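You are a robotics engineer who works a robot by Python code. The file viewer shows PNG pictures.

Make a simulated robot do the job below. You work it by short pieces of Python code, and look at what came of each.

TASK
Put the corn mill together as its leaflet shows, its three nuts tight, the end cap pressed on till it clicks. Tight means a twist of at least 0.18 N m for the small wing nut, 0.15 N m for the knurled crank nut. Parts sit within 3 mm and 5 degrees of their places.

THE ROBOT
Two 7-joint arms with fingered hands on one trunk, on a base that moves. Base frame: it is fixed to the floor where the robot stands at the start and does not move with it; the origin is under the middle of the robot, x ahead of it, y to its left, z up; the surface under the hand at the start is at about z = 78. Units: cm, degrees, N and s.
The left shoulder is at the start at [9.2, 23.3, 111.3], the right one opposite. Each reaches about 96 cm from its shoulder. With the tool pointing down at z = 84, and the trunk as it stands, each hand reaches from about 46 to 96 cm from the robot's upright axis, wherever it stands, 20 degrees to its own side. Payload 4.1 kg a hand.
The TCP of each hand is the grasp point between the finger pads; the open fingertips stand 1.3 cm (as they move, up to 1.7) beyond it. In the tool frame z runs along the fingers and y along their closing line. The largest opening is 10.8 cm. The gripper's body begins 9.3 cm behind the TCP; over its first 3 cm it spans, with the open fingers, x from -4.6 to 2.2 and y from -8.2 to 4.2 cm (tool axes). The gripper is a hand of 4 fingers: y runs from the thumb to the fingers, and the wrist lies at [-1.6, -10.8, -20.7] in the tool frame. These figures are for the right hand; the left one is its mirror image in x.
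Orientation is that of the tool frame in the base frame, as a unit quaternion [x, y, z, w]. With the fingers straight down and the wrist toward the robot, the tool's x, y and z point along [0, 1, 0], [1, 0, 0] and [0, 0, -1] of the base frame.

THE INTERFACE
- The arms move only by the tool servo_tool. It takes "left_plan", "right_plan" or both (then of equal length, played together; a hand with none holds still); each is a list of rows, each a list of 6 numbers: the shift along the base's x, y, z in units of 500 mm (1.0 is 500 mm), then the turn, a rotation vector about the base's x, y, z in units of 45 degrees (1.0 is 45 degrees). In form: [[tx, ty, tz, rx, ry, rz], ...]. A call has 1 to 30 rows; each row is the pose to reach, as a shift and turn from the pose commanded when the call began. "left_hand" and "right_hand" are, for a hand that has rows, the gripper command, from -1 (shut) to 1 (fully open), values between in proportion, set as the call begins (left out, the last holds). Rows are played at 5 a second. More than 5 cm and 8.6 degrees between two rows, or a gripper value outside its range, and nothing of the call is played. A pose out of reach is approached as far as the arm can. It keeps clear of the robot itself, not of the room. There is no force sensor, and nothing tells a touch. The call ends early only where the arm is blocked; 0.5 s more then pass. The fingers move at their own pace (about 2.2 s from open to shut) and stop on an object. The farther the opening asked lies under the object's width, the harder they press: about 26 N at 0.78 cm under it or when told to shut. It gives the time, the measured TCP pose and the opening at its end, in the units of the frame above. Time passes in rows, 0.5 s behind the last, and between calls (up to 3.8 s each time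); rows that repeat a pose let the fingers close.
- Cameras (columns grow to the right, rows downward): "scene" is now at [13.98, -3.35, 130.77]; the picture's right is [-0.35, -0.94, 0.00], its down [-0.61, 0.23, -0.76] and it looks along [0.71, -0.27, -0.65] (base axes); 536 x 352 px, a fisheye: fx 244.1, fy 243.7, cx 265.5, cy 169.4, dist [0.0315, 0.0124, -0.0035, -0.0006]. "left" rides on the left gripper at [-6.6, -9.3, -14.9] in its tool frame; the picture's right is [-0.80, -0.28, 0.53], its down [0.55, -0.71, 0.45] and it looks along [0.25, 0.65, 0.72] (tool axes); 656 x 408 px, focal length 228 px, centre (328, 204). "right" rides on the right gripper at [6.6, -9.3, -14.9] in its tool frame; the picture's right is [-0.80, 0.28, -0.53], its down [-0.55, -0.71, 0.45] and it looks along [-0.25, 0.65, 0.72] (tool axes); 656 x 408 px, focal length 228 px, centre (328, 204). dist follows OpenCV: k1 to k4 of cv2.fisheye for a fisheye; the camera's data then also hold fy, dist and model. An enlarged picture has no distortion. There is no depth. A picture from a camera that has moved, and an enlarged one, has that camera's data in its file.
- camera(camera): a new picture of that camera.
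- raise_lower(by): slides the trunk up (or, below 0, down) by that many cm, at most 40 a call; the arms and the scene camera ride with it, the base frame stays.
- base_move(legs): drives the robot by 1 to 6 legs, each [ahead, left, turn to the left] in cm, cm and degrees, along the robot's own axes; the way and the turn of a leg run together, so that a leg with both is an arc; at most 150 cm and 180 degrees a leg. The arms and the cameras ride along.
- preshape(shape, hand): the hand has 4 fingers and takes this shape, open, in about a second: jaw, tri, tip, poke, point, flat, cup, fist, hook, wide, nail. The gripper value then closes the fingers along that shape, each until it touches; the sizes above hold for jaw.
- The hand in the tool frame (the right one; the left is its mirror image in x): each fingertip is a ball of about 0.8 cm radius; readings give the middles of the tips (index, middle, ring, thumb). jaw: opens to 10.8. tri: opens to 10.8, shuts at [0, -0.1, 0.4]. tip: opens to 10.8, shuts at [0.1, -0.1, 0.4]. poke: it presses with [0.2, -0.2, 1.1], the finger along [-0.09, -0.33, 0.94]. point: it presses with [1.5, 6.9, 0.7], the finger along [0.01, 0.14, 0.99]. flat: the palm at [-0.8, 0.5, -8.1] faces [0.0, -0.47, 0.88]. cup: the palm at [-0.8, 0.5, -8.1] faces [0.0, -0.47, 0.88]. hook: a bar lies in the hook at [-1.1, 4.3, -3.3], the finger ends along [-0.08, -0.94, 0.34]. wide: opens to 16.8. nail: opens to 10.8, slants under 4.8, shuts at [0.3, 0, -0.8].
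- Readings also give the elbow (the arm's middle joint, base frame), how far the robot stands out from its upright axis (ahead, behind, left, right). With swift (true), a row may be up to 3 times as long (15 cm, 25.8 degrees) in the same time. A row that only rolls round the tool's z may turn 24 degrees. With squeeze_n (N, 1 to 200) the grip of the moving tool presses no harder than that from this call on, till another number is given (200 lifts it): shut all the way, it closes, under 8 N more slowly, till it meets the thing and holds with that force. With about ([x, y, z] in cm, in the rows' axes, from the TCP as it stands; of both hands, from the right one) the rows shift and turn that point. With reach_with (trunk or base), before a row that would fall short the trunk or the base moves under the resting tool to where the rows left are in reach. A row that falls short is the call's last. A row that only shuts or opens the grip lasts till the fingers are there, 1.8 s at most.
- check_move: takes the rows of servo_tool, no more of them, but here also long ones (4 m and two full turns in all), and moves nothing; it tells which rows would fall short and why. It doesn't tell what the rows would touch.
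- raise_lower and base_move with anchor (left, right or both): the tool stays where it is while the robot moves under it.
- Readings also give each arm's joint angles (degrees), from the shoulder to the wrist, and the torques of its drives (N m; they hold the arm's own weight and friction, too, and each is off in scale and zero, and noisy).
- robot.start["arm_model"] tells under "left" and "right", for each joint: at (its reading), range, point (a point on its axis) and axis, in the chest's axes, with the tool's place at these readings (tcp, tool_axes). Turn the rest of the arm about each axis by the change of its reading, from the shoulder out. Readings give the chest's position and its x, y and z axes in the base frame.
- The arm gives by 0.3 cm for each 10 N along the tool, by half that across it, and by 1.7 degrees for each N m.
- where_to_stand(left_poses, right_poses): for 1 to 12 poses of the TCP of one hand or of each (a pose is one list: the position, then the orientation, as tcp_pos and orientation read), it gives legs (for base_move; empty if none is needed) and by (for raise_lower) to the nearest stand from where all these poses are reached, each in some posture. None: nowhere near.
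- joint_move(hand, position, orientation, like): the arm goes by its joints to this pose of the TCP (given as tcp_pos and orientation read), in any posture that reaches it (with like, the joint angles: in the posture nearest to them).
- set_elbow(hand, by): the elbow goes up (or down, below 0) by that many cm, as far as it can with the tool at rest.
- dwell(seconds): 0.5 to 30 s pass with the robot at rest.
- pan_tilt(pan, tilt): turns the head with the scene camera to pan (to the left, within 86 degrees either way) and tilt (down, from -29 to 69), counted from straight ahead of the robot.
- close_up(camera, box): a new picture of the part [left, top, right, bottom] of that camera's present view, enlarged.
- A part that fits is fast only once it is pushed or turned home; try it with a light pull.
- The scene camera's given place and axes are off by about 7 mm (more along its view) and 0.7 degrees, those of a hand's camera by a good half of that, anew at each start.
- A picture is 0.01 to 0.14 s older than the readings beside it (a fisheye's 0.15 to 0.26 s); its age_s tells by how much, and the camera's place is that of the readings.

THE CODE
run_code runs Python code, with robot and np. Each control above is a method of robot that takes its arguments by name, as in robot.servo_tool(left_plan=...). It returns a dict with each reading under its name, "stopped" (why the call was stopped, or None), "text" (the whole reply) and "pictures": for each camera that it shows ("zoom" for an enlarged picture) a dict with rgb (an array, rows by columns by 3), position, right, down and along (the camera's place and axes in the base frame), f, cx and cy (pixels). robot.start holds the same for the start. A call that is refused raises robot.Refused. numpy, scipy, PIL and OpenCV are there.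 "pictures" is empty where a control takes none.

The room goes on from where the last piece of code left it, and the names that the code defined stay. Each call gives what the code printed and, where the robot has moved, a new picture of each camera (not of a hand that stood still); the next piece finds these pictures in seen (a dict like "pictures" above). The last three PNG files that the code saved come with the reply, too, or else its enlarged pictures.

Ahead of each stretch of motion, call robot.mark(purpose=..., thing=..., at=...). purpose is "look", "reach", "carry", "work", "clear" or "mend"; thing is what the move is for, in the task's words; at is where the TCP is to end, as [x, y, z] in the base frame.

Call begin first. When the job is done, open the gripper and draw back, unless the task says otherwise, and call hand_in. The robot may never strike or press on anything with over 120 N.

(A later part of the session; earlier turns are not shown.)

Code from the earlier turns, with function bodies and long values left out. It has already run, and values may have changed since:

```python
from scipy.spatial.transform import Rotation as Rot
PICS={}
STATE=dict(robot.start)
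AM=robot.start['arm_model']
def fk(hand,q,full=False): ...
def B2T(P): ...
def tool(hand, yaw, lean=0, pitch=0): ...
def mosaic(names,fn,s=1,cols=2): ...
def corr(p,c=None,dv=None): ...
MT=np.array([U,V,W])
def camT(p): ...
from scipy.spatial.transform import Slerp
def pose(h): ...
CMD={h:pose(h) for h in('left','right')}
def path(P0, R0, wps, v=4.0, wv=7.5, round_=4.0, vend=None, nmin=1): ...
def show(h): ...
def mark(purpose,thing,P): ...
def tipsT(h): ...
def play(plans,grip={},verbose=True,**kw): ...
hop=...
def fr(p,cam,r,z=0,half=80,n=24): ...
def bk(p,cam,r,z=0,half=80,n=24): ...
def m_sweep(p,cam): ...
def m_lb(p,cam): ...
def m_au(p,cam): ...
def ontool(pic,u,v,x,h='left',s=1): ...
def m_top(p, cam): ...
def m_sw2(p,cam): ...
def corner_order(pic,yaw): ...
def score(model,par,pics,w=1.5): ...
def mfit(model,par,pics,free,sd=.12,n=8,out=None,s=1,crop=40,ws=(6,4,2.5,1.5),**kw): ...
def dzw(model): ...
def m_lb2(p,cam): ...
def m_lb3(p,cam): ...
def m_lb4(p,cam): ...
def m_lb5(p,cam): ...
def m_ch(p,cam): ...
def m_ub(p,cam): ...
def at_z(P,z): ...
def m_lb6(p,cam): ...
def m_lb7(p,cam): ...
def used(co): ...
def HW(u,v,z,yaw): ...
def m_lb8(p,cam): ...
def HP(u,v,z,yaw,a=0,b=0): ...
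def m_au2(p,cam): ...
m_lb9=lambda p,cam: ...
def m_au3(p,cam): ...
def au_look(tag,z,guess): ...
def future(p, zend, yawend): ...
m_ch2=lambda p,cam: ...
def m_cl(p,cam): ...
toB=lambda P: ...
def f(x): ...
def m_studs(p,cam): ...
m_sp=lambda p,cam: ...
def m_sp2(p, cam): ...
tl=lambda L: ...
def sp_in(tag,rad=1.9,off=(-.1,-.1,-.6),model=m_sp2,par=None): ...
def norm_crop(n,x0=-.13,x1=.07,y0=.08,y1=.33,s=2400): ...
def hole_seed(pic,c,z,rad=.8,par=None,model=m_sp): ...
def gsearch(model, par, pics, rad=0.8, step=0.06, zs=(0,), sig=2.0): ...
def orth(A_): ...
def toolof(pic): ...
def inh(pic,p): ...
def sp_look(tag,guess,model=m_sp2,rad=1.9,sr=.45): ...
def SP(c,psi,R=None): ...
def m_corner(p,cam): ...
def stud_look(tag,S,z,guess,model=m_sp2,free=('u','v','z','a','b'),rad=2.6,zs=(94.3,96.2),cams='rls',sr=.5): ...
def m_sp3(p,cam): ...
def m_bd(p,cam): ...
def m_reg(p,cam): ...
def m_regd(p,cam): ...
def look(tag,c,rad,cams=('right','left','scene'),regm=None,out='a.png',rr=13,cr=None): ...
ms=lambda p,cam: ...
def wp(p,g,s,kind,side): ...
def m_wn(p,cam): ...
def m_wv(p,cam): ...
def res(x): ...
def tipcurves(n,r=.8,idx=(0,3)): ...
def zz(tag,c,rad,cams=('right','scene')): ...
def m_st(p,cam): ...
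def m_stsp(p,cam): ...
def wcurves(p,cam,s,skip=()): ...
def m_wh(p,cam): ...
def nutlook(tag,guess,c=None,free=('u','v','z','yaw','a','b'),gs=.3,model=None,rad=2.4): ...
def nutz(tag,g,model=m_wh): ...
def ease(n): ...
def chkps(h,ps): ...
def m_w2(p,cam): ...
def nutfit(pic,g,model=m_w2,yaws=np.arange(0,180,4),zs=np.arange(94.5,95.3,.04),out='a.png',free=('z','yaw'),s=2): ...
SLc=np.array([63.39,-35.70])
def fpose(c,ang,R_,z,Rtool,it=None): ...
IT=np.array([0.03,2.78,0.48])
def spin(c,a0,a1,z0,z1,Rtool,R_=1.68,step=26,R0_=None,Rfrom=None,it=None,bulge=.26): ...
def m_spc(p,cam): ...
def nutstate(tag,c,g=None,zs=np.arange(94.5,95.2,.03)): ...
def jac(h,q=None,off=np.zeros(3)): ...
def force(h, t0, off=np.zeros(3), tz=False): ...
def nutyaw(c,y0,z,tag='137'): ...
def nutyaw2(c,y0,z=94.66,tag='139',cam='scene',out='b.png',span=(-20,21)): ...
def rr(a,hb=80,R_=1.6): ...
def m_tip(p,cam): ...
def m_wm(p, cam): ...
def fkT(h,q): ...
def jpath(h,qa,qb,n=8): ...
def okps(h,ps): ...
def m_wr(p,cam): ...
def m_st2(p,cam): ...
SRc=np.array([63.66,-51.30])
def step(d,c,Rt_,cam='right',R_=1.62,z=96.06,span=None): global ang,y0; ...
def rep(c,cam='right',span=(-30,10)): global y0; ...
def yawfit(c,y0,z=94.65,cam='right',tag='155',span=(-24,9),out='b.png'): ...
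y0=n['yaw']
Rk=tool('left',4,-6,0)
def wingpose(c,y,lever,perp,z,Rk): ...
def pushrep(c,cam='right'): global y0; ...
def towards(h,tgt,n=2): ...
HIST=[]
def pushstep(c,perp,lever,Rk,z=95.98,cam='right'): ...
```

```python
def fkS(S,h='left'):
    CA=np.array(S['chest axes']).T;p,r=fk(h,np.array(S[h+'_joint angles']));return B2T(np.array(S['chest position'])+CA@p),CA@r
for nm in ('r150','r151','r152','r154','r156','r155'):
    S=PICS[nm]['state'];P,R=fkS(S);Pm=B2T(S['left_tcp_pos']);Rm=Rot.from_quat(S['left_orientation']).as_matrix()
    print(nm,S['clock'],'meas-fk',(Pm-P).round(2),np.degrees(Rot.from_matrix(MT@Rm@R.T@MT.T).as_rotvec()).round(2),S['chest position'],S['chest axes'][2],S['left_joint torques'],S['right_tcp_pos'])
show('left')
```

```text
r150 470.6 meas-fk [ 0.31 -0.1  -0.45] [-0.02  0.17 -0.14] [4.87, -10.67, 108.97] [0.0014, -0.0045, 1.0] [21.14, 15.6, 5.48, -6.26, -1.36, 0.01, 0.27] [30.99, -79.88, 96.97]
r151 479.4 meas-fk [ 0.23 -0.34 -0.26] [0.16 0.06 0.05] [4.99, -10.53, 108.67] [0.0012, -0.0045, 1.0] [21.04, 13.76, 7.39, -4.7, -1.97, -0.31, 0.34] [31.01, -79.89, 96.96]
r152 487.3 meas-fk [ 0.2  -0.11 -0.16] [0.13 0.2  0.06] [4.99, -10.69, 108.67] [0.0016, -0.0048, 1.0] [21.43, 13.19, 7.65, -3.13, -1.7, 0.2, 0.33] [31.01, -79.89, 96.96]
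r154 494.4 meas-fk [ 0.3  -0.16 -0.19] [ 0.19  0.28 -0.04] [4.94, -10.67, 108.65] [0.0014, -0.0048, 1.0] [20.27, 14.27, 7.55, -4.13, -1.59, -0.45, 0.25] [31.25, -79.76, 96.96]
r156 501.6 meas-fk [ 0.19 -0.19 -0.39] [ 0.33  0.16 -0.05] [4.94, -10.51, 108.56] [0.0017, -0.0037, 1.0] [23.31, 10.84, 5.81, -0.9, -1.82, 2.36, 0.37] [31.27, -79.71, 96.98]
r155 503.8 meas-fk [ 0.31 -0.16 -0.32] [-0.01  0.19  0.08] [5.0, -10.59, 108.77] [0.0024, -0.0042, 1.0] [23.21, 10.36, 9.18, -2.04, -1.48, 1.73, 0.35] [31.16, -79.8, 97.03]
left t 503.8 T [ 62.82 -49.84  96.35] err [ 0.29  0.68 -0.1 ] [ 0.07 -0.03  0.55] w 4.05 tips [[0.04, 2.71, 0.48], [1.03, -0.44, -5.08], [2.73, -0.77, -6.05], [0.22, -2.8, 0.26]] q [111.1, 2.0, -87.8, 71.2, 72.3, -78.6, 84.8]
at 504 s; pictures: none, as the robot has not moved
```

```python
def feats(h,q,CA):
    m=AM[h];R=np.eye(3);t=np.zeros(3);O=[];A=[];Rl=[]
    for i in range(7):
        o=R@np.array(m['point'][i])+t;a=R@np.array(m['axis'][i]);a/=np.linalg.norm(a);Ri=Rot.from_rotvec(a*np.radians(q[i]-m['at'][i])).as_matrix()
        O.append(o);A.append(a);R=Ri@R;t=Ri@(t-o)+o;Rl.append(R)
    g=CA.T@np.array([0,0,1.]);Y=np.zeros((7,28))
    for i in range(7):
        for j in range(i,7):
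            Y[i,4*j]=A[i]@np.cross((O[j]-O[i])/100,g)
            for k in range(3): Y[i,4*j+1+k]=A[i]@np.cross(Rl[j][:,k]*.1,g)
    return Y
GM={}
def fitgrav(h):
    D={}
    for p in PICS.values():
        S=p.get('state') if isinstance(p,dict) else None
        if S and h+'_joint torques' in S: D[tuple(S[h+'_joint angles'])]=S
    Ss=list(D.values());Y=np.array([feats(h,S[h+'_joint angles'],np.array(S['chest axes']).T) for S in Ss]);Tq=np.array([S[h+'_joint torques'] for S in Ss]);W_=[];sd=[]
    for i in range(7):
        X=np.c_[Y[:,i],np.ones(len(Ss))];w=np.ones(len(Ss))
        for it in range(8):
            th=np.linalg.solve((X.T*w)@X+1e-4*np.eye(29),(X.T*w)@Tq[:,i]);r=Tq[:,i]-X@th;s_=1.48*np.median(abs(r))+1e-3;w=1/(1+(r/(2*s_))**2)
        W_.append(th);sd.append(s_)
    GM[h]=(np.array(W_),np.array(sd));print(h,len(Ss),'sd',np.round(sd,2))
def wrench(h,off=np.zeros(3),S=None,comp=(0,1,2)):
    S=STATE if S is None else S;q=S[h+'_joint angles'];Y=feats(h,q,np.array(S['chest axes']).T);d=np.array(S[h+'_joint torques'])-(np.c_[Y,np.ones(7)]*GM[h][0]).sum(1)
    A=jac(h,q,off)[list(comp)].T;sd=GM[h][1];x=np.linalg.lstsq(A/sd[:,None],d/sd,rcond=None)[0];return x.round(2),d.round(2)
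fitgrav('left')
for nm in ('r132','r136','r138','r150','r151','r152','r154','r156','r155'): print(nm,*wrench('left',IT,PICS[nm]['state']))
```

```text
left 145 sd [0.55 0.61 0.45 0.32 0.1  0.1  0.05]
r132 [-1.8  -0.81 -3.94] [-1.99 -2.68  0.46  1.81  0.72  0.68  0.  ]
r136 [-0.16 -3.99 -1.11] [ 0.21 -1.53  0.59  0.34  0.09 -0.17  0.02]
r138 [-0.12  3.24  0.2 ] [-0.01  0.7  -1.03  0.05 -0.12  0.19 -0.04]
r150 [ 0.42 -1.   -1.21] [-0.59 -0.59 -0.03  0.21  0.06  0.18  0.04]
r151 [ 1.52 -1.55  0.08] [-0.19 -0.17 -0.02 -0.54 -0.34  0.06  0.11]
r152 [-1.85 -1.48 -0.07] [ 0.1  -1.05  0.54  1.18 -0.07  0.53  0.1 ]
r154 [ 0.29  0.1  -0.23] [-0.37  0.21  0.08 -0.07  0.06 -0.05  0.02]
r156 [ 0.29 -9.9  -1.35] [ 1.5  -3.59  0.12  1.56 -0.01  2.53  0.14]
r155 [-3.62 -6.25 -0.98] [ 0.65 -4.01  1.94  1.97  0.21  1.82  0.12]
at 504 s; pictures: none, as the robot has not moved
```

```python
def pushrep(c,cam='right'):
    global y0
    F,d=wrench('left',IT);n=yawfit(c,y0,cam=cam,span=(-18,5));y0=n['yaw']
    e=np.array([np.cos(np.radians(y0)),np.sin(np.radians(y0))]);nrm=np.array([-e[1],e[0]]);t=tipsT('left')[0][:2]-c
    print('yaw',round(y0,1),'uv',round(n['u'],2),round(n['v'],2),'sc',round(n['score'],1),'F',F,'Fn',round(-F[:2]@nrm,1),'lever',round(t@e,2),'perp',round(t@nrm,2),'err',(pose('left')[0]-CMD['left'][0]).round(2),STATE['left_fingertips'][0],d)
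    return -F[:2]@nrm
pushstep(SRc,-.15,1.4,tool('left',-24,-8,0))
pushstep(SRc,-.45,1.4,tool('left',-26,-8,0))
```

```text
yaw -24.9 uv 63.68 -51.2 sc 24.9 F [-5.93 -8.24 -1.26] Fn 10.0 lever 1.4 perp 0.86 err [0.35 0.72 0.08] [0.1, 2.76, 0.51] [ 0.69 -6.28  2.94  3.04  0.41  2.5   0.1 ]
   q [111.3, 1.3, -87.7, 70.2, 72.4, -78.8, 84.7]
yaw -35.0 uv 63.68 -51.24 sc 24.8 F [ -6.74 -10.18   0.  ] Fn 12.2 lever 1.41 perp 0.81 err [ 0.48  0.78 -0.01] [0.08, 2.81, 0.34] [ 1.54 -7.16  4.16  3.09  0.14  3.01  0.15]
   q [111.0, 1.5, -87.6, 70.5, 71.9, -77.8, 83.7]
at 505 s; pictures: scene, left, b.png
```

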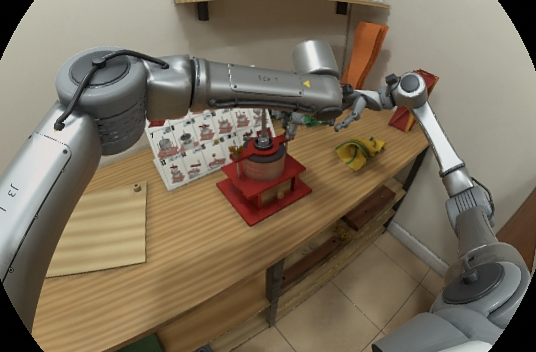

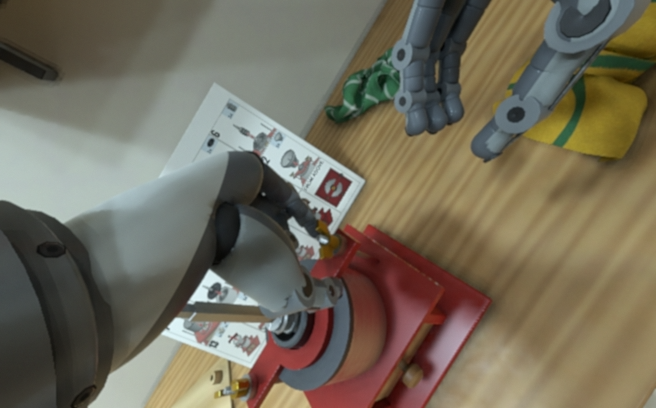

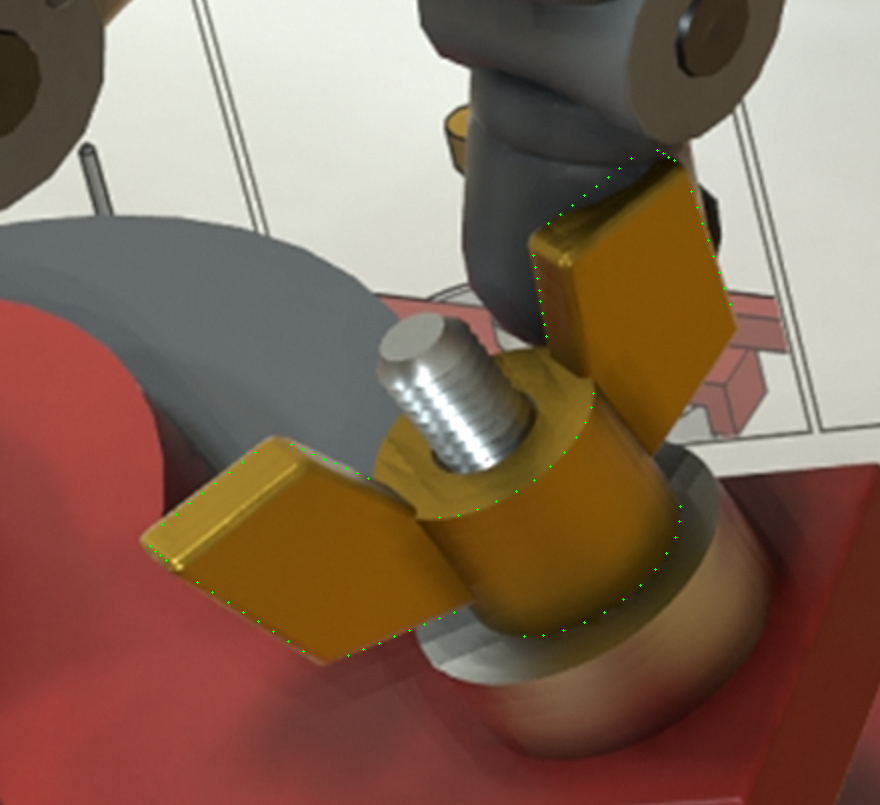

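```python
for perp,ty in ((-.7,-33),(-.9,-40),(-1.05,-44),(-1.2,-46)):
    f=pushstep(SRc,perp,1.42,tool('left',ty,-11,0))
    if f>18 or f<8: break
look('157',(SRc[0],SRc[1],95.5),2.6,cams=('right','scene'));mosaic(['r157m','s157m'],'a.png')
```

```text
yaw -51.0 uv 63.73 -51.2 sc 25.0 F [-10.48 -11.42  -1.25] Fn 15.3 lever 1.28 perp 0.82 err [0.58 0.92 0.05] [0.01, 2.88, 0.51] [  1.38 -10.67   4.99   4.65   0.76   3.67   0.19]
   q [111.1, 1.9, -87.9, 71.5, 71.1, -76.0, 77.1]
yaw -61.0 uv 63.72 -51.2 sc 24.8 F [-14.58 -11.79  -0.71] Fn 18.5 lever 1.28 perp 0.7 err [0.89 0.95 0.08] [0.02, 2.94, 0.39] [  2.01 -13.22   6.4    6.12   1.11   4.28   0.21]
   q [110.9, 4.2, -88.2, 74.8, 70.5, -71.9, 72.9]
r157 [-0.04 -0.02  0.03 -0.18  0.16  0.  ] s157 [-0.23 -0.03 -0.12 -0.04  0.04 -0.04]
at 507 s; pictures: scene, left, b.png, a.png
```

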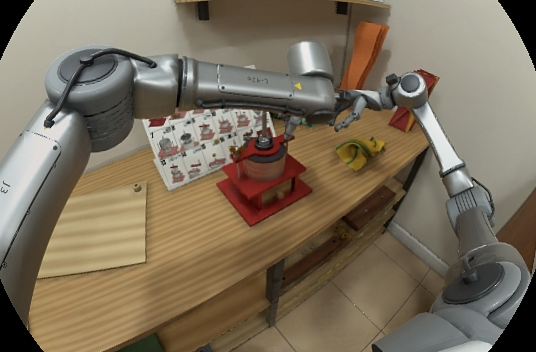

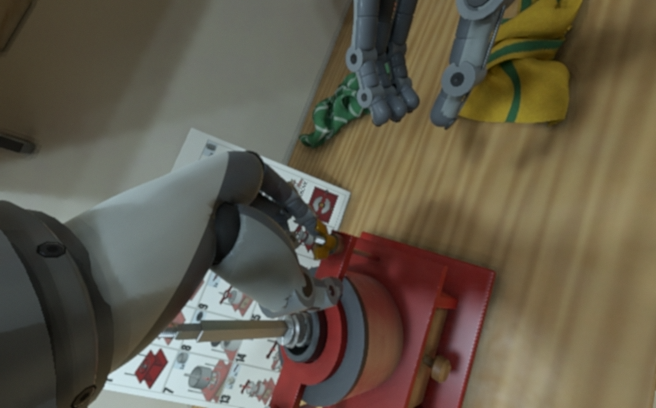

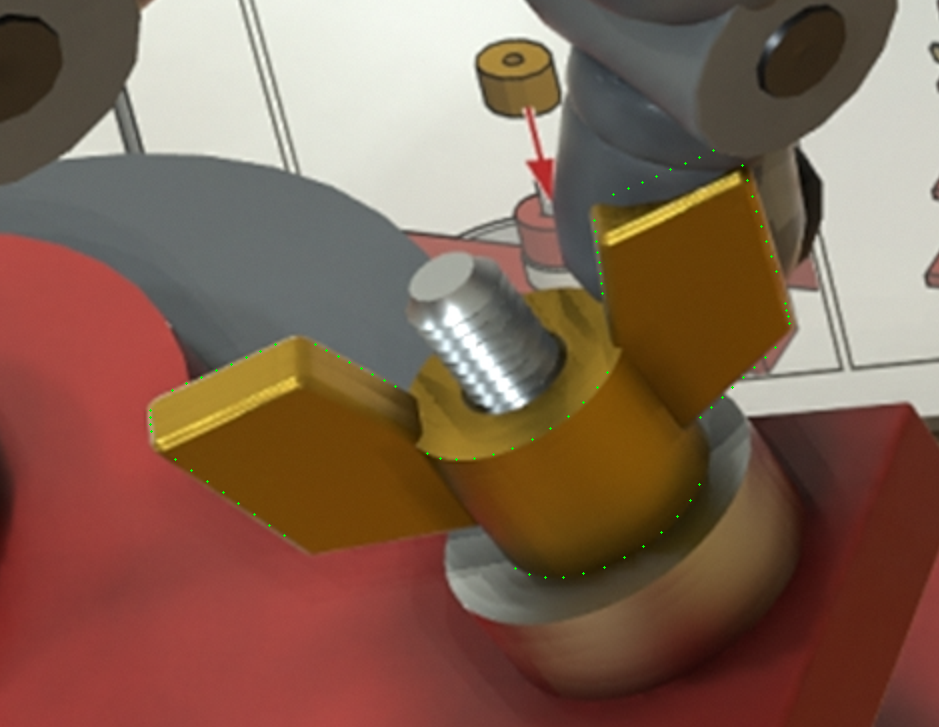

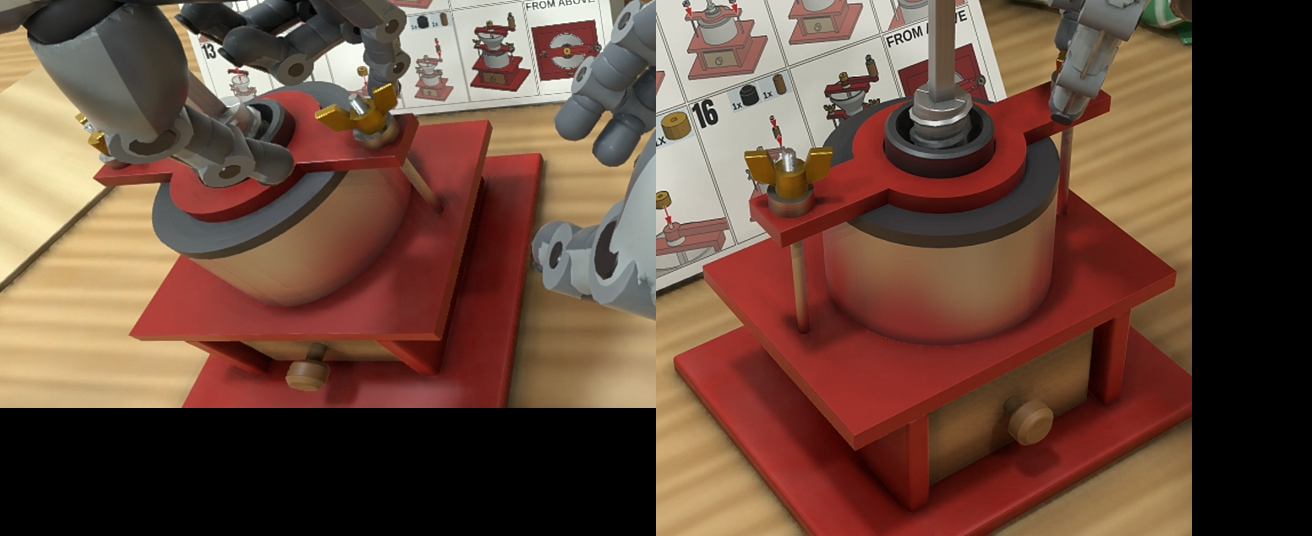

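```python
f=pushstep(SRc,-1.1,1.5,tool('left',-45,-12,0))
```

```text
yaw -69.8 uv 63.78 -51.19 sc 25.1 F [-19.49  -9.9   -0.35] Fn 21.7 lever 1.33 perp 0.67 err [ 1.05  0.9  -0.06] [0.06, 3.03, 0.51] [  2.59 -15.88   6.8    8.22   1.77   4.49   0.21]
   q [110.5, 5.3, -88.1, 76.6, 69.5, -70.0, 69.6]
at 508 s; pictures: scene, left, b.png
```

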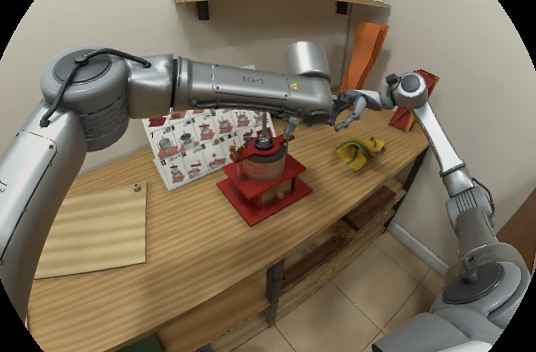

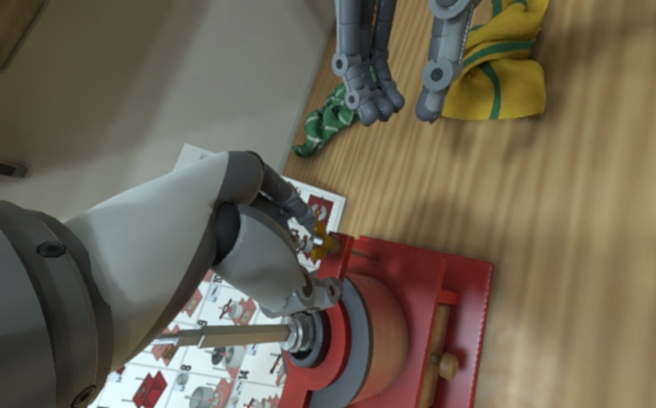

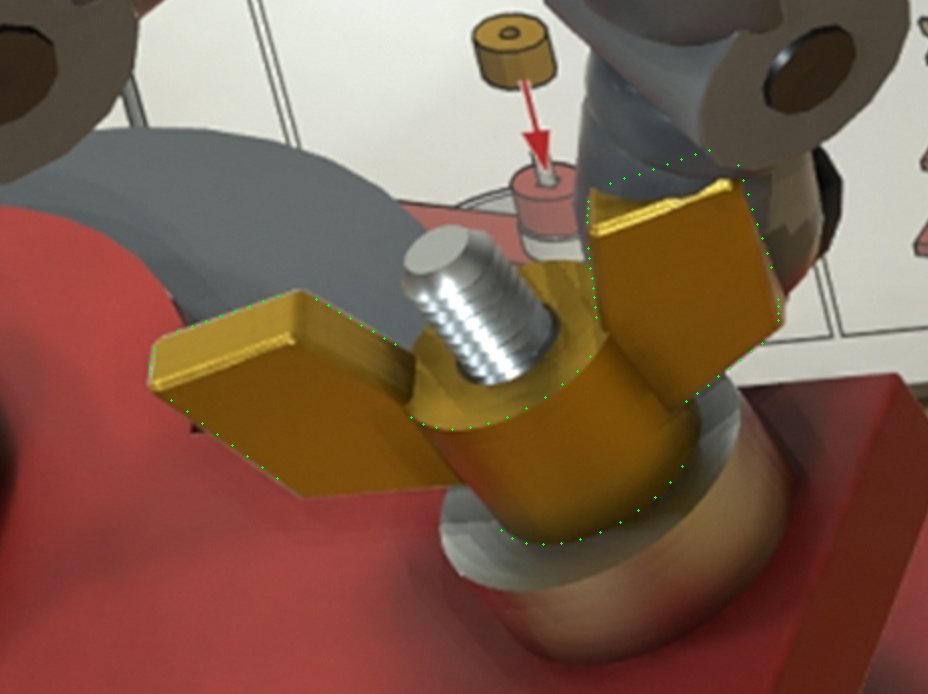

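```python
yR=y0
nL=yawfit(SLc,59,cam='scene',span=(-12,13),tag='158');print(nL['yaw'],nL['u'],nL['v'],nL['score']);y0=nL['yaw']
Rk=tool('left',15,0,0)
A_=wingpose(SRc,yR,1.45,1.5,96.0,tool('left',-38,-10,0));B_=wingpose(SLc,y0,1.35,1.5,96.0,Rk)
wps=[A_,(A_[0]+[0,0,4],A_[1]),(np.array([A_[0][0],A_[0][1],108.8]),tool('left',-30,-4,0)),(np.array([B_[0][0]+.3,B_[0][1],108.8]),tool('left',0)),(B_[0]+[0,0,3],Rk),B_]
ps=towards('left',A_,3)+path(*A_,wps[1:],v=3.6,round_=2.2);print(len(ps),okps('left',ps))
```

```text
61.26957685555064 63.33229099748892 -35.798095035008004 29.34524060706971
17 (True, 'every row is in reach')
at 508 s; pictures: scene, b.png
```

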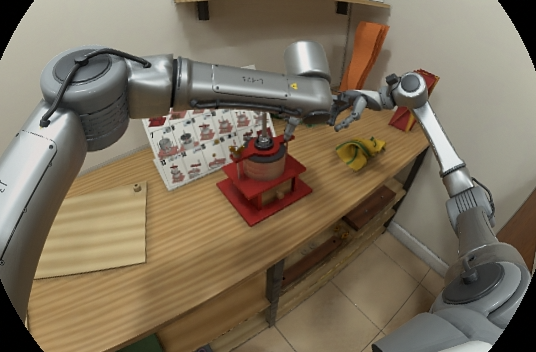

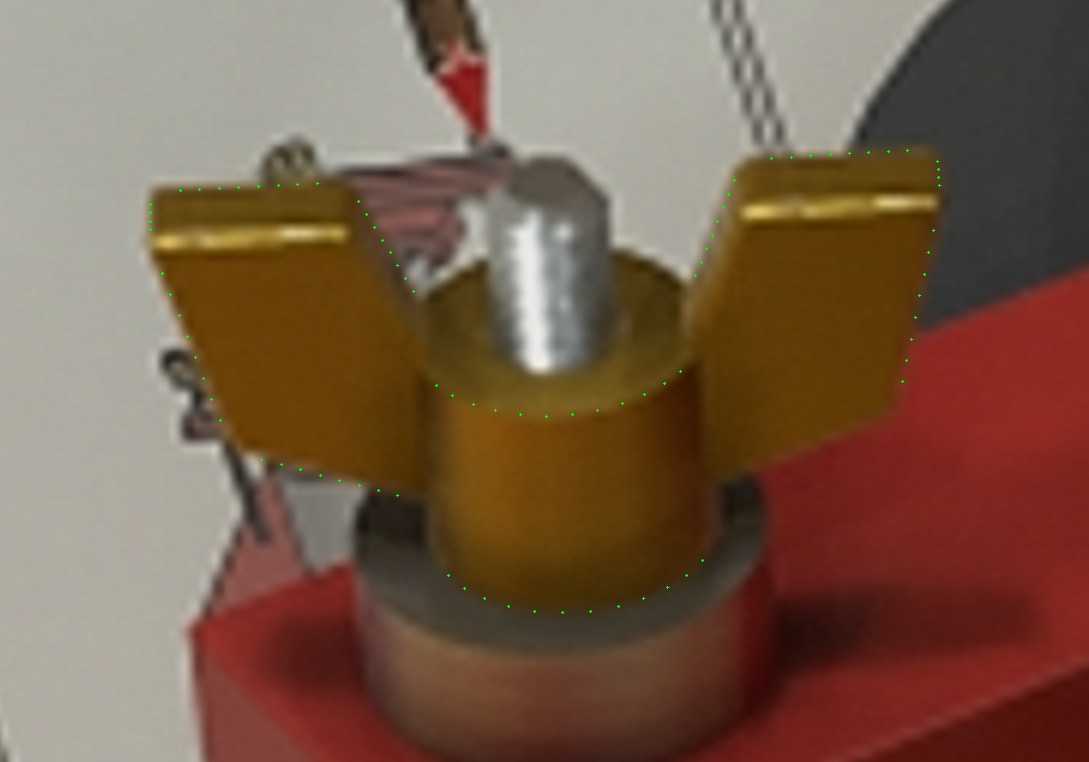

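```python
Rk=tool('left',36,0,0);B_=wingpose(SLc,y0,1.35,1.5,96.0,Rk)
wps=[A_,(A_[0]+[0,0,4],A_[1]),(np.array([A_[0][0],A_[0][1],108.8]),tool('left',-30,-4,0)),(np.array([B_[0][0]+.3,B_[0][1]+.5,108.8]),tool('left',5)),(B_[0]+[0,0,3],Rk),B_]
ps=towards('left',A_,3)+path(*A_,wps[1:],v=3.6,round_=2.2);ok=okps('left',ps);print(len(ps),ok)
if ok[0]:
    mark('reach','wing nut',B_[0]);play({'left':ps});mark('work','wing nut',B_[0])
    look('159',(SLc[0],SLc[1],95.6),2.6,cams=('right','scene'))
    print(wrench('left',IT))
```

```text
18 (True, 'every row is in reach')
left t 512.2 T [ 60.46 -35.02  96.48] err [-0.03  0.44  0.  ] [0.03 0.11 0.04] w 3.77 tips [[-0.01, 2.79, 0.5], [1.03, -0.44, -5.08], [2.73, -0.77, -6.05], [0.22, -2.8, 0.26]] q [118.9, 13.3, -94.5, 92.4, 97.0, -96.9, 147.9]
r159 [-0.   -0.03 -0.02 -0.04  0.08 -0.02] s159 [-0.23 -0.02 -0.03 -0.03  0.08  0.02] 
(array([ 1.22,  0.26, -1.72]), array([-0.91,  0.17, -0.62,  0.1 ,  0.07,  0.05,  0.08]))
at 512 s; pictures: scene, left, a.png
```

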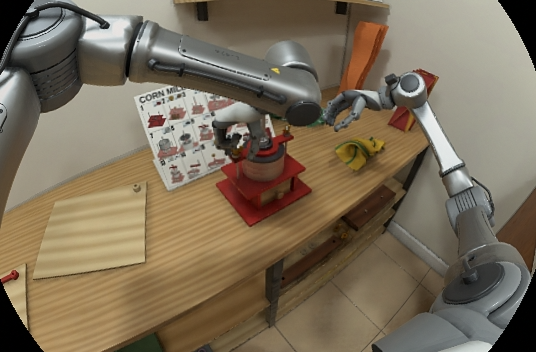

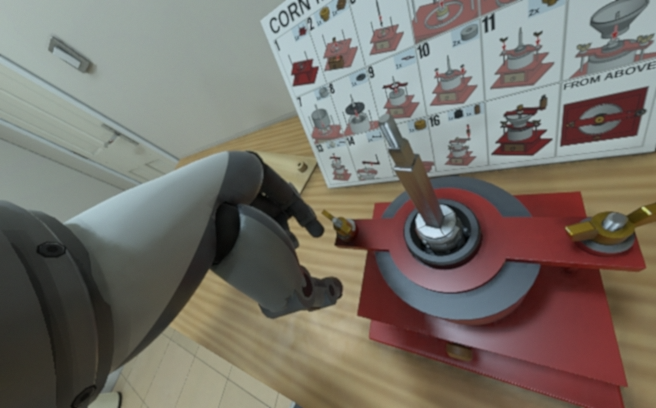

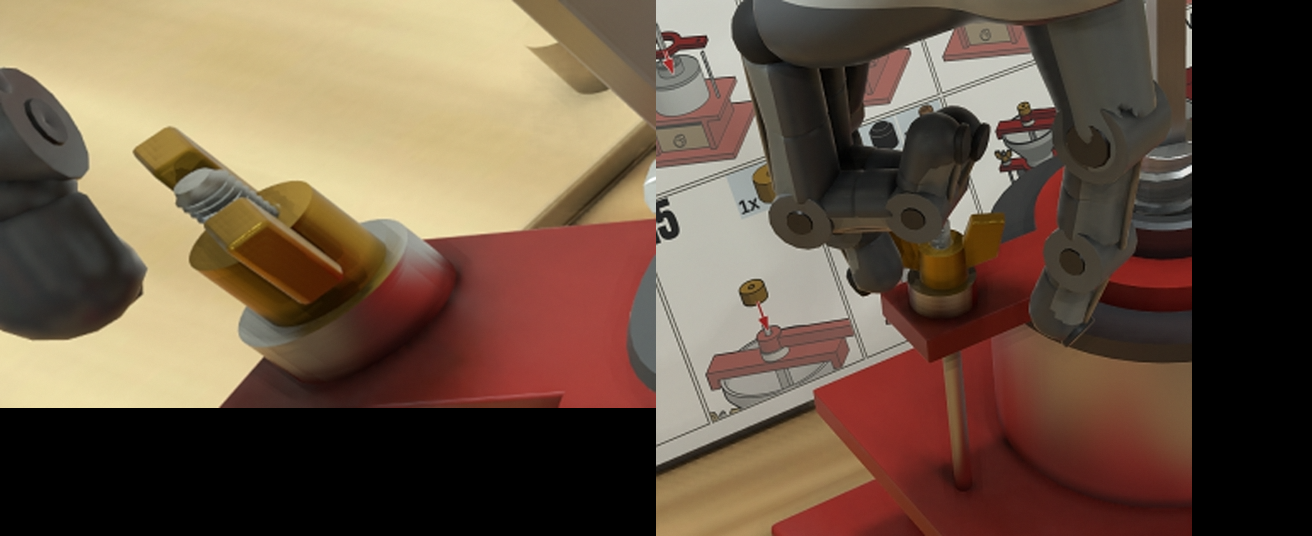

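```python
def lever_now(c):
    e=np.array([np.cos(np.radians(y0)),np.sin(np.radians(y0))]);return (tipsT('left')[0][:2]-c)@e
y0=59.5;lev=1.15;perp=.4
for k in range(4):
    f=pushstep(SLc,perp,lev,tool('left',min(36,y0+5),0,0))
    lev=float(np.clip(lev+.7*(1.33-lever_now(SLc)),.9,1.6));perp=max(-1.2,.15-.072*max(f,0))
    if f>19.5: break
```

```text
yaw 56.9 uv 63.4 -35.56 sc 22.2 F [ 4.9  -2.78 -2.1 ] Fn 5.6 lever 1.35 perp 1.11 err [-0.31  0.56 -0.06] [0.07, 2.67, 0.53] [-0.63 -0.34 -0.9  -1.5  -0.93  0.49  0.11]
   q [118.4, 12.3, -94.7, 89.7, 96.6, -97.1, 146.2]
yaw 42.1 uv 63.51 -35.82 sc 17.7 F [ 4.43 -4.39 -0.9 ] Fn 6.2 lever 1.42 perp 0.59 err [-0.18  0.61  0.19] [-0.02, 2.77, 0.4] [ 0.41 -0.19 -0.33 -1.01 -1.25  0.79  0.13]
   q [118.1, 11.6, -94.8, 87.7, 96.3, -97.2, 145.0]
yaw 26.0 uv 63.39 -35.57 sc 24.5 F [ 5.62 -6.27 -1.7 ] Fn 8.1 lever 1.41 perp 0.78 err [-0.06  0.77 -0.09] [0.06, 2.8, 0.46] [ 0.37 -0.38 -0.19 -1.79 -1.51  1.24  0.13]
   q [118.0, 11.3, -94.9, 86.9, 96.2, -97.3, 144.7]
yaw 11.9 uv 63.31 -35.71 sc 25.9 F [  6.13 -10.15  -1.05] Fn 11.2 lever 1.23 perp 0.67 err [-0.07  0.73 -0.03] [0.09, 2.87, 0.41] [ 1.02 -1.01  1.31 -2.48 -2.1   1.95  0.25]
   q [117.8, 12.2, -94.8, 88.8, 93.7, -95.5, 141.7]
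at 516 s; pictures: scene, left, b.png
```

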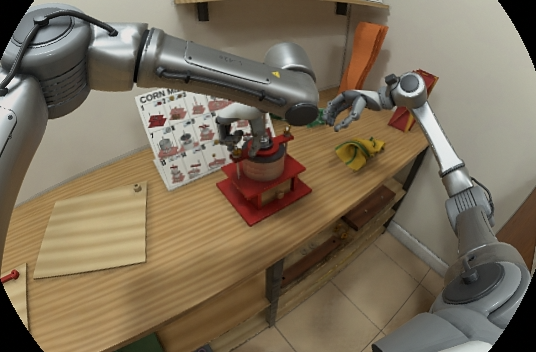

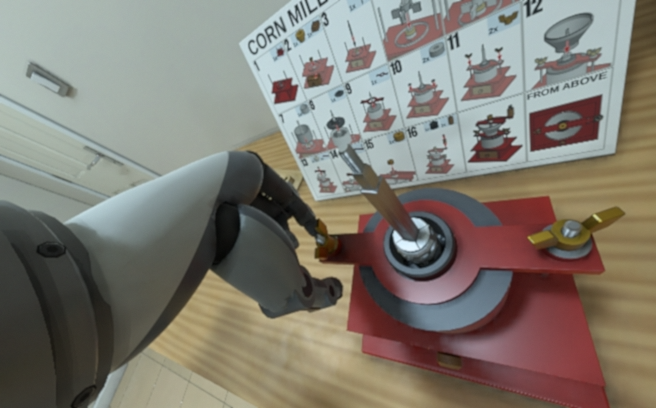

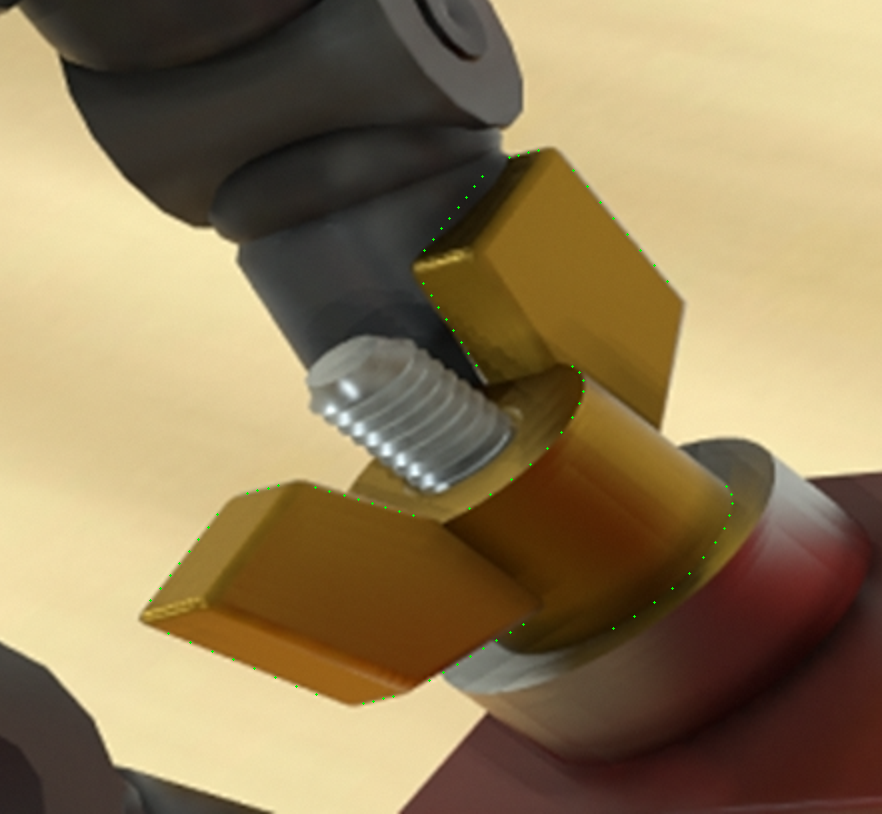

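```python
for k in range(5):
    f=pushstep(SLc,perp,lev,tool('left',min(36,y0+5),0,0))
    lev=float(np.clip(lev+.7*(1.35-lever_now(SLc)),.9,1.7));perp=max(-1.2,.15-.066*max(f,0))
    if f>20 or f<6: break
```

```text
yaw -2.4 uv 63.36 -35.62 sc 25.8 F [  2.28 -14.45  -0.85] Fn 14.3 lever 1.27 perp 0.82 err [ 0.06  1.05 -0.05] [0.09, 2.87, 0.41] [ 1.66 -3.53  3.95 -1.87 -2.12  3.01  0.25]
   q [117.1, 16.4, -94.9, 96.6, 86.5, -90.0, 134.0]
yaw -18.5 uv 63.3 -35.72 sc 25.5 F [ -3.4  -17.23  -1.34] Fn 17.4 lever 1.33 perp 0.81 err [0.27 1.07 0.02] [0.07, 2.93, 0.53] [ 1.78 -6.87  6.17  0.11 -1.74  4.14  0.26]
   q [116.5, 20.5, -95.7, 102.6, 80.1, -83.3, 124.8]
yaw -34.2 uv 63.36 -35.65 sc 25.3 F [ -9.91 -18.07   0.15] Fn 20.5 lever 1.23 perp 0.92 err [ 0.63  1.23 -0.11] [0.14, 2.87, 0.48] [ 2.54 -9.97  8.15  2.73 -1.57  5.02  0.26]
   q [115.0, 25.5, -96.4, 108.6, 72.5, -75.0, 114.3]
at 519 s; pictures: scene, left, b.png
```

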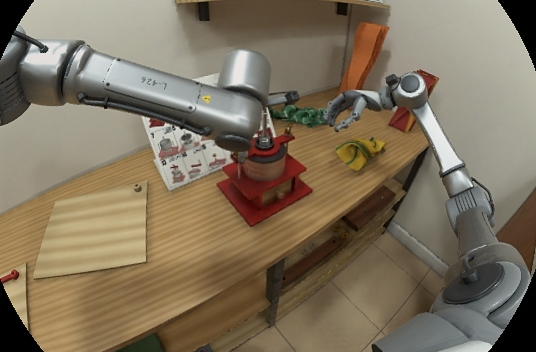

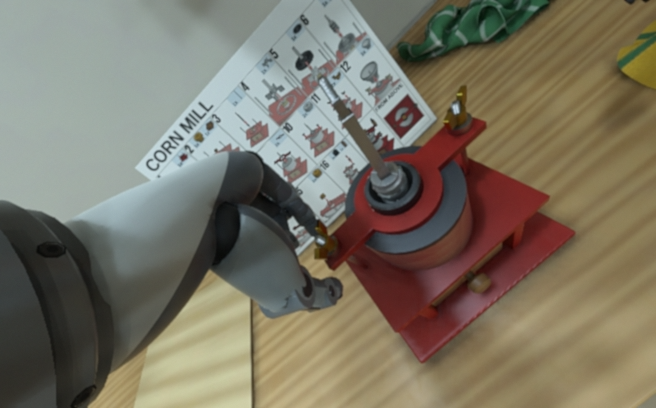

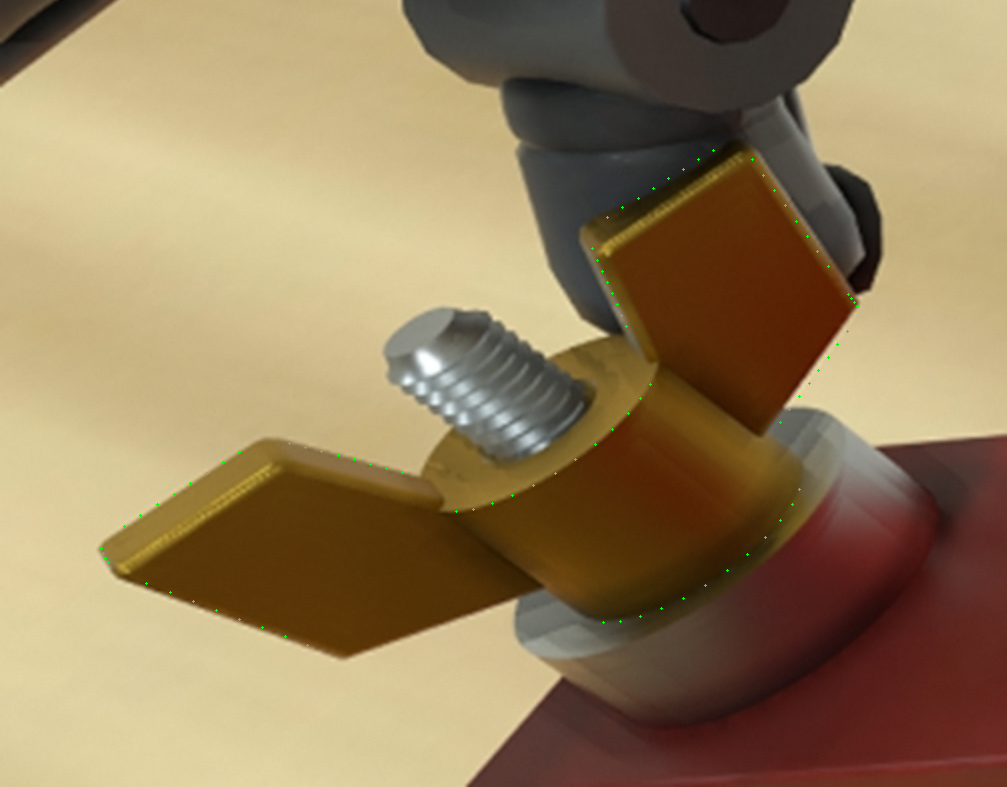

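```python
f=pushstep(SLc,-1.05,1.5,tool('left',-30,0,0));yL=y0
print(hop)
```

```text
yaw -44.5 uv 63.44 -35.48 sc 27.3 F [-15.44 -16.09   0.21] Fn 22.3 lever 1.3 perp 0.69 err [ 0.77  1.19 -0.03] [0.03, 2.72, 0.55] [  2.7  -12.78   8.38   5.68  -0.6    5.52   0.28]
   q [112.3, 30.3, -95.9, 111.4, 67.2, -66.4, 100.3]
{'u': 54.969513677327086, 'v': 52.67083088862549, 'z': 86.05687899522381, 'R': 6.15, 'r': 5.8}
at 520 s; pictures: scene, left, b.png
```

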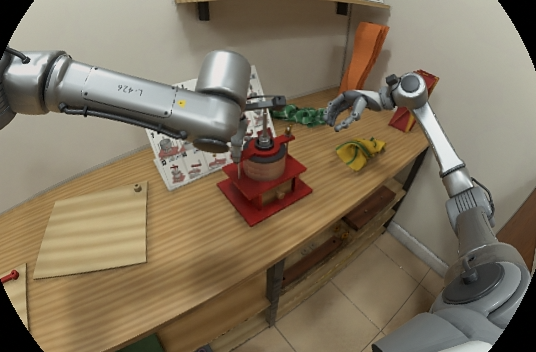

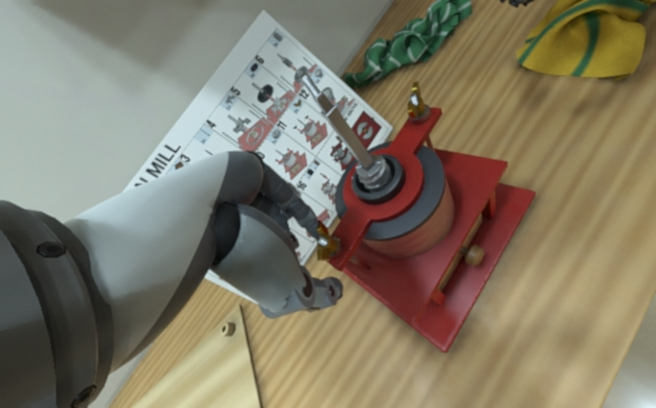

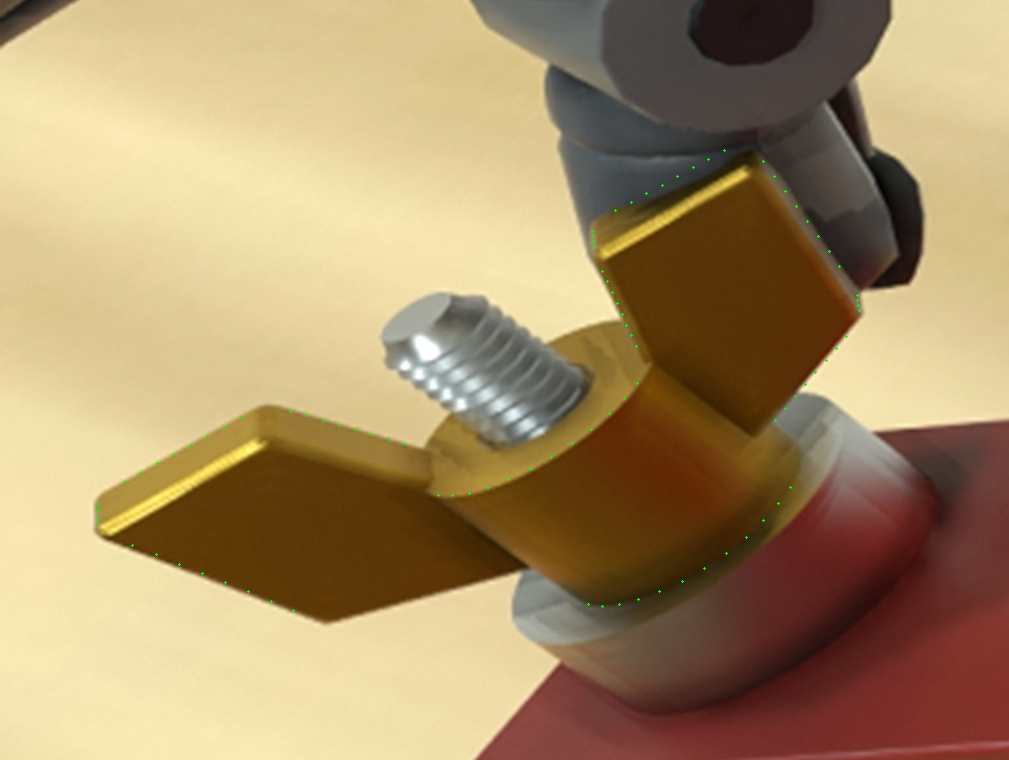

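```python
A_=wingpose(SLc,yL,1.45,1.6,96.0,tool('left',-28,0,0))
mark('clear','wing nut',A_[0]+[0,0,4])
play({'left':towards('left',A_,3)+path(*A_,[(A_[0]+[0,1,4],A_[1])],v=2.5)})
mosaic(['S0','L0','l0a','l0b','l0c','s0_hop'],'a.png')
for n in ('S0','L0','l0a','s0_hop'): print(n,camT(corr(n)))
```

```text
left t 521.5 T [ 63.1  -32.87 100.51] err [0.02 0.43 0.03] [ 0.25  0.07 -0.15] w 3.63 tips [[0.03, 2.72, 0.55], [1.03, -0.44, -5.08], [2.73, -0.77, -6.05], [0.22, -2.8, 0.26]] q [115.1, 35.4, -94.5, 113.2, 71.8, -65.9, 96.7]
S0 [ 14.9    2.   130.07]
L0 [ 43.44  17.98 122.26]
l0a [ 43.44  17.98 122.26]
s0_hop [ 14.9    2.   130.07]
at 521 s; pictures: scene, left, a.png
```

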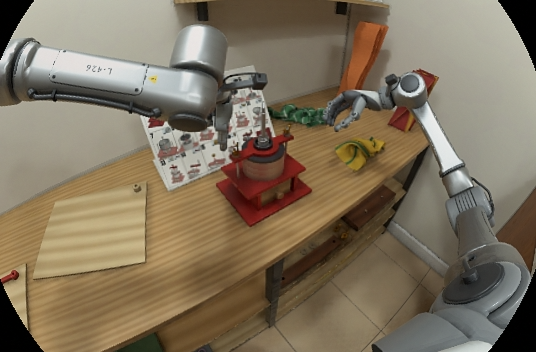

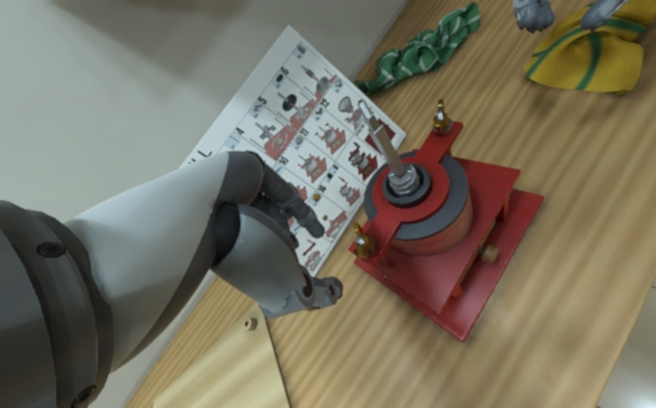

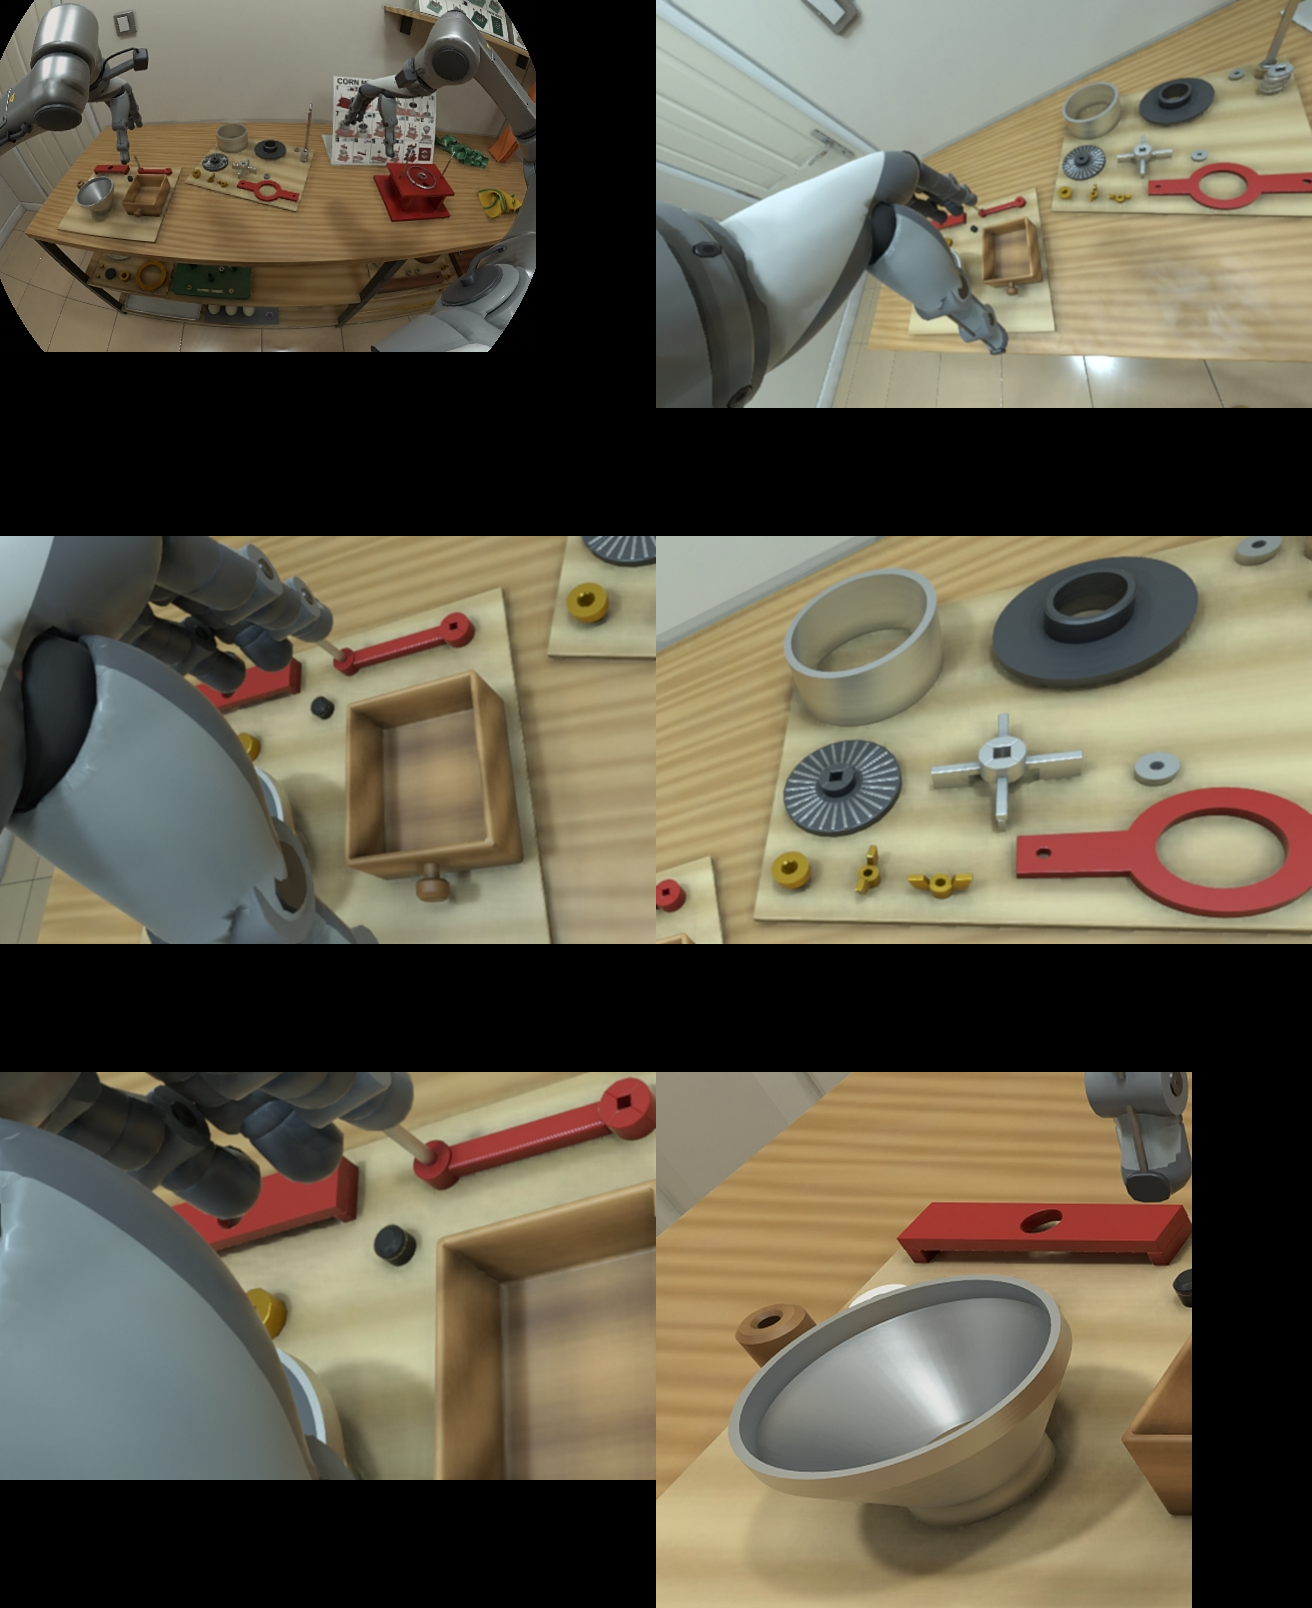

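```python
CMD['left']=(CMD['left'][0]+[0.0,0.40,0],CMD['left'][1]);show('right')
print(STATE['robot x, y, heading'],PICS['r150']['state']['robot x, y, heading'],PICS['r159']['state']['robot x, y, heading'])
names=['L2','l2_a','l2_b','l2_c','l2_d','l2_e','l6','l6h','l7','l8']
mosaic(names,'a.png',cols=3)
for n in names: print(n,camT(corr(n)).round(1))
```

```text
right t 521.5 T [ 58.23 -62.85  96.94] err [-0.16  0.1  -0.  ] [-0.03  0.1   0.23] w 3.18 tips [[0.84, 2.28, 0.41], [-1.05, 2.33, 0.42], [-2.65, 2.29, -0.02], [-0.07, -2.33, 0.28]] q [26.7, 60.2, 6.1, 78.3, -81.8, 76.7, -168.5]
[5.08, -9.99, -36.3] [5.07, -9.99, -36.3] [5.08, -9.99, -36.3]
L2 [ 63.5  15.3 100.7]
l2_a [ 63.5  15.3 100.7]
l2_b [ 63.5  15.3 100.7]
l2_c [ 63.5  15.3 100.7]
l2_d [ 63.5  15.3 100.7]
l2_e [ 63.5  15.3 100.7]
l6 [ 48.2  47.3 105.2]
l6h [ 48.2  47.3 105.2]
l7 [ 48.4  47.  102.7]
l8 [ 48.5  46.6 104.9]
at 521 s; pictures: a.png
```

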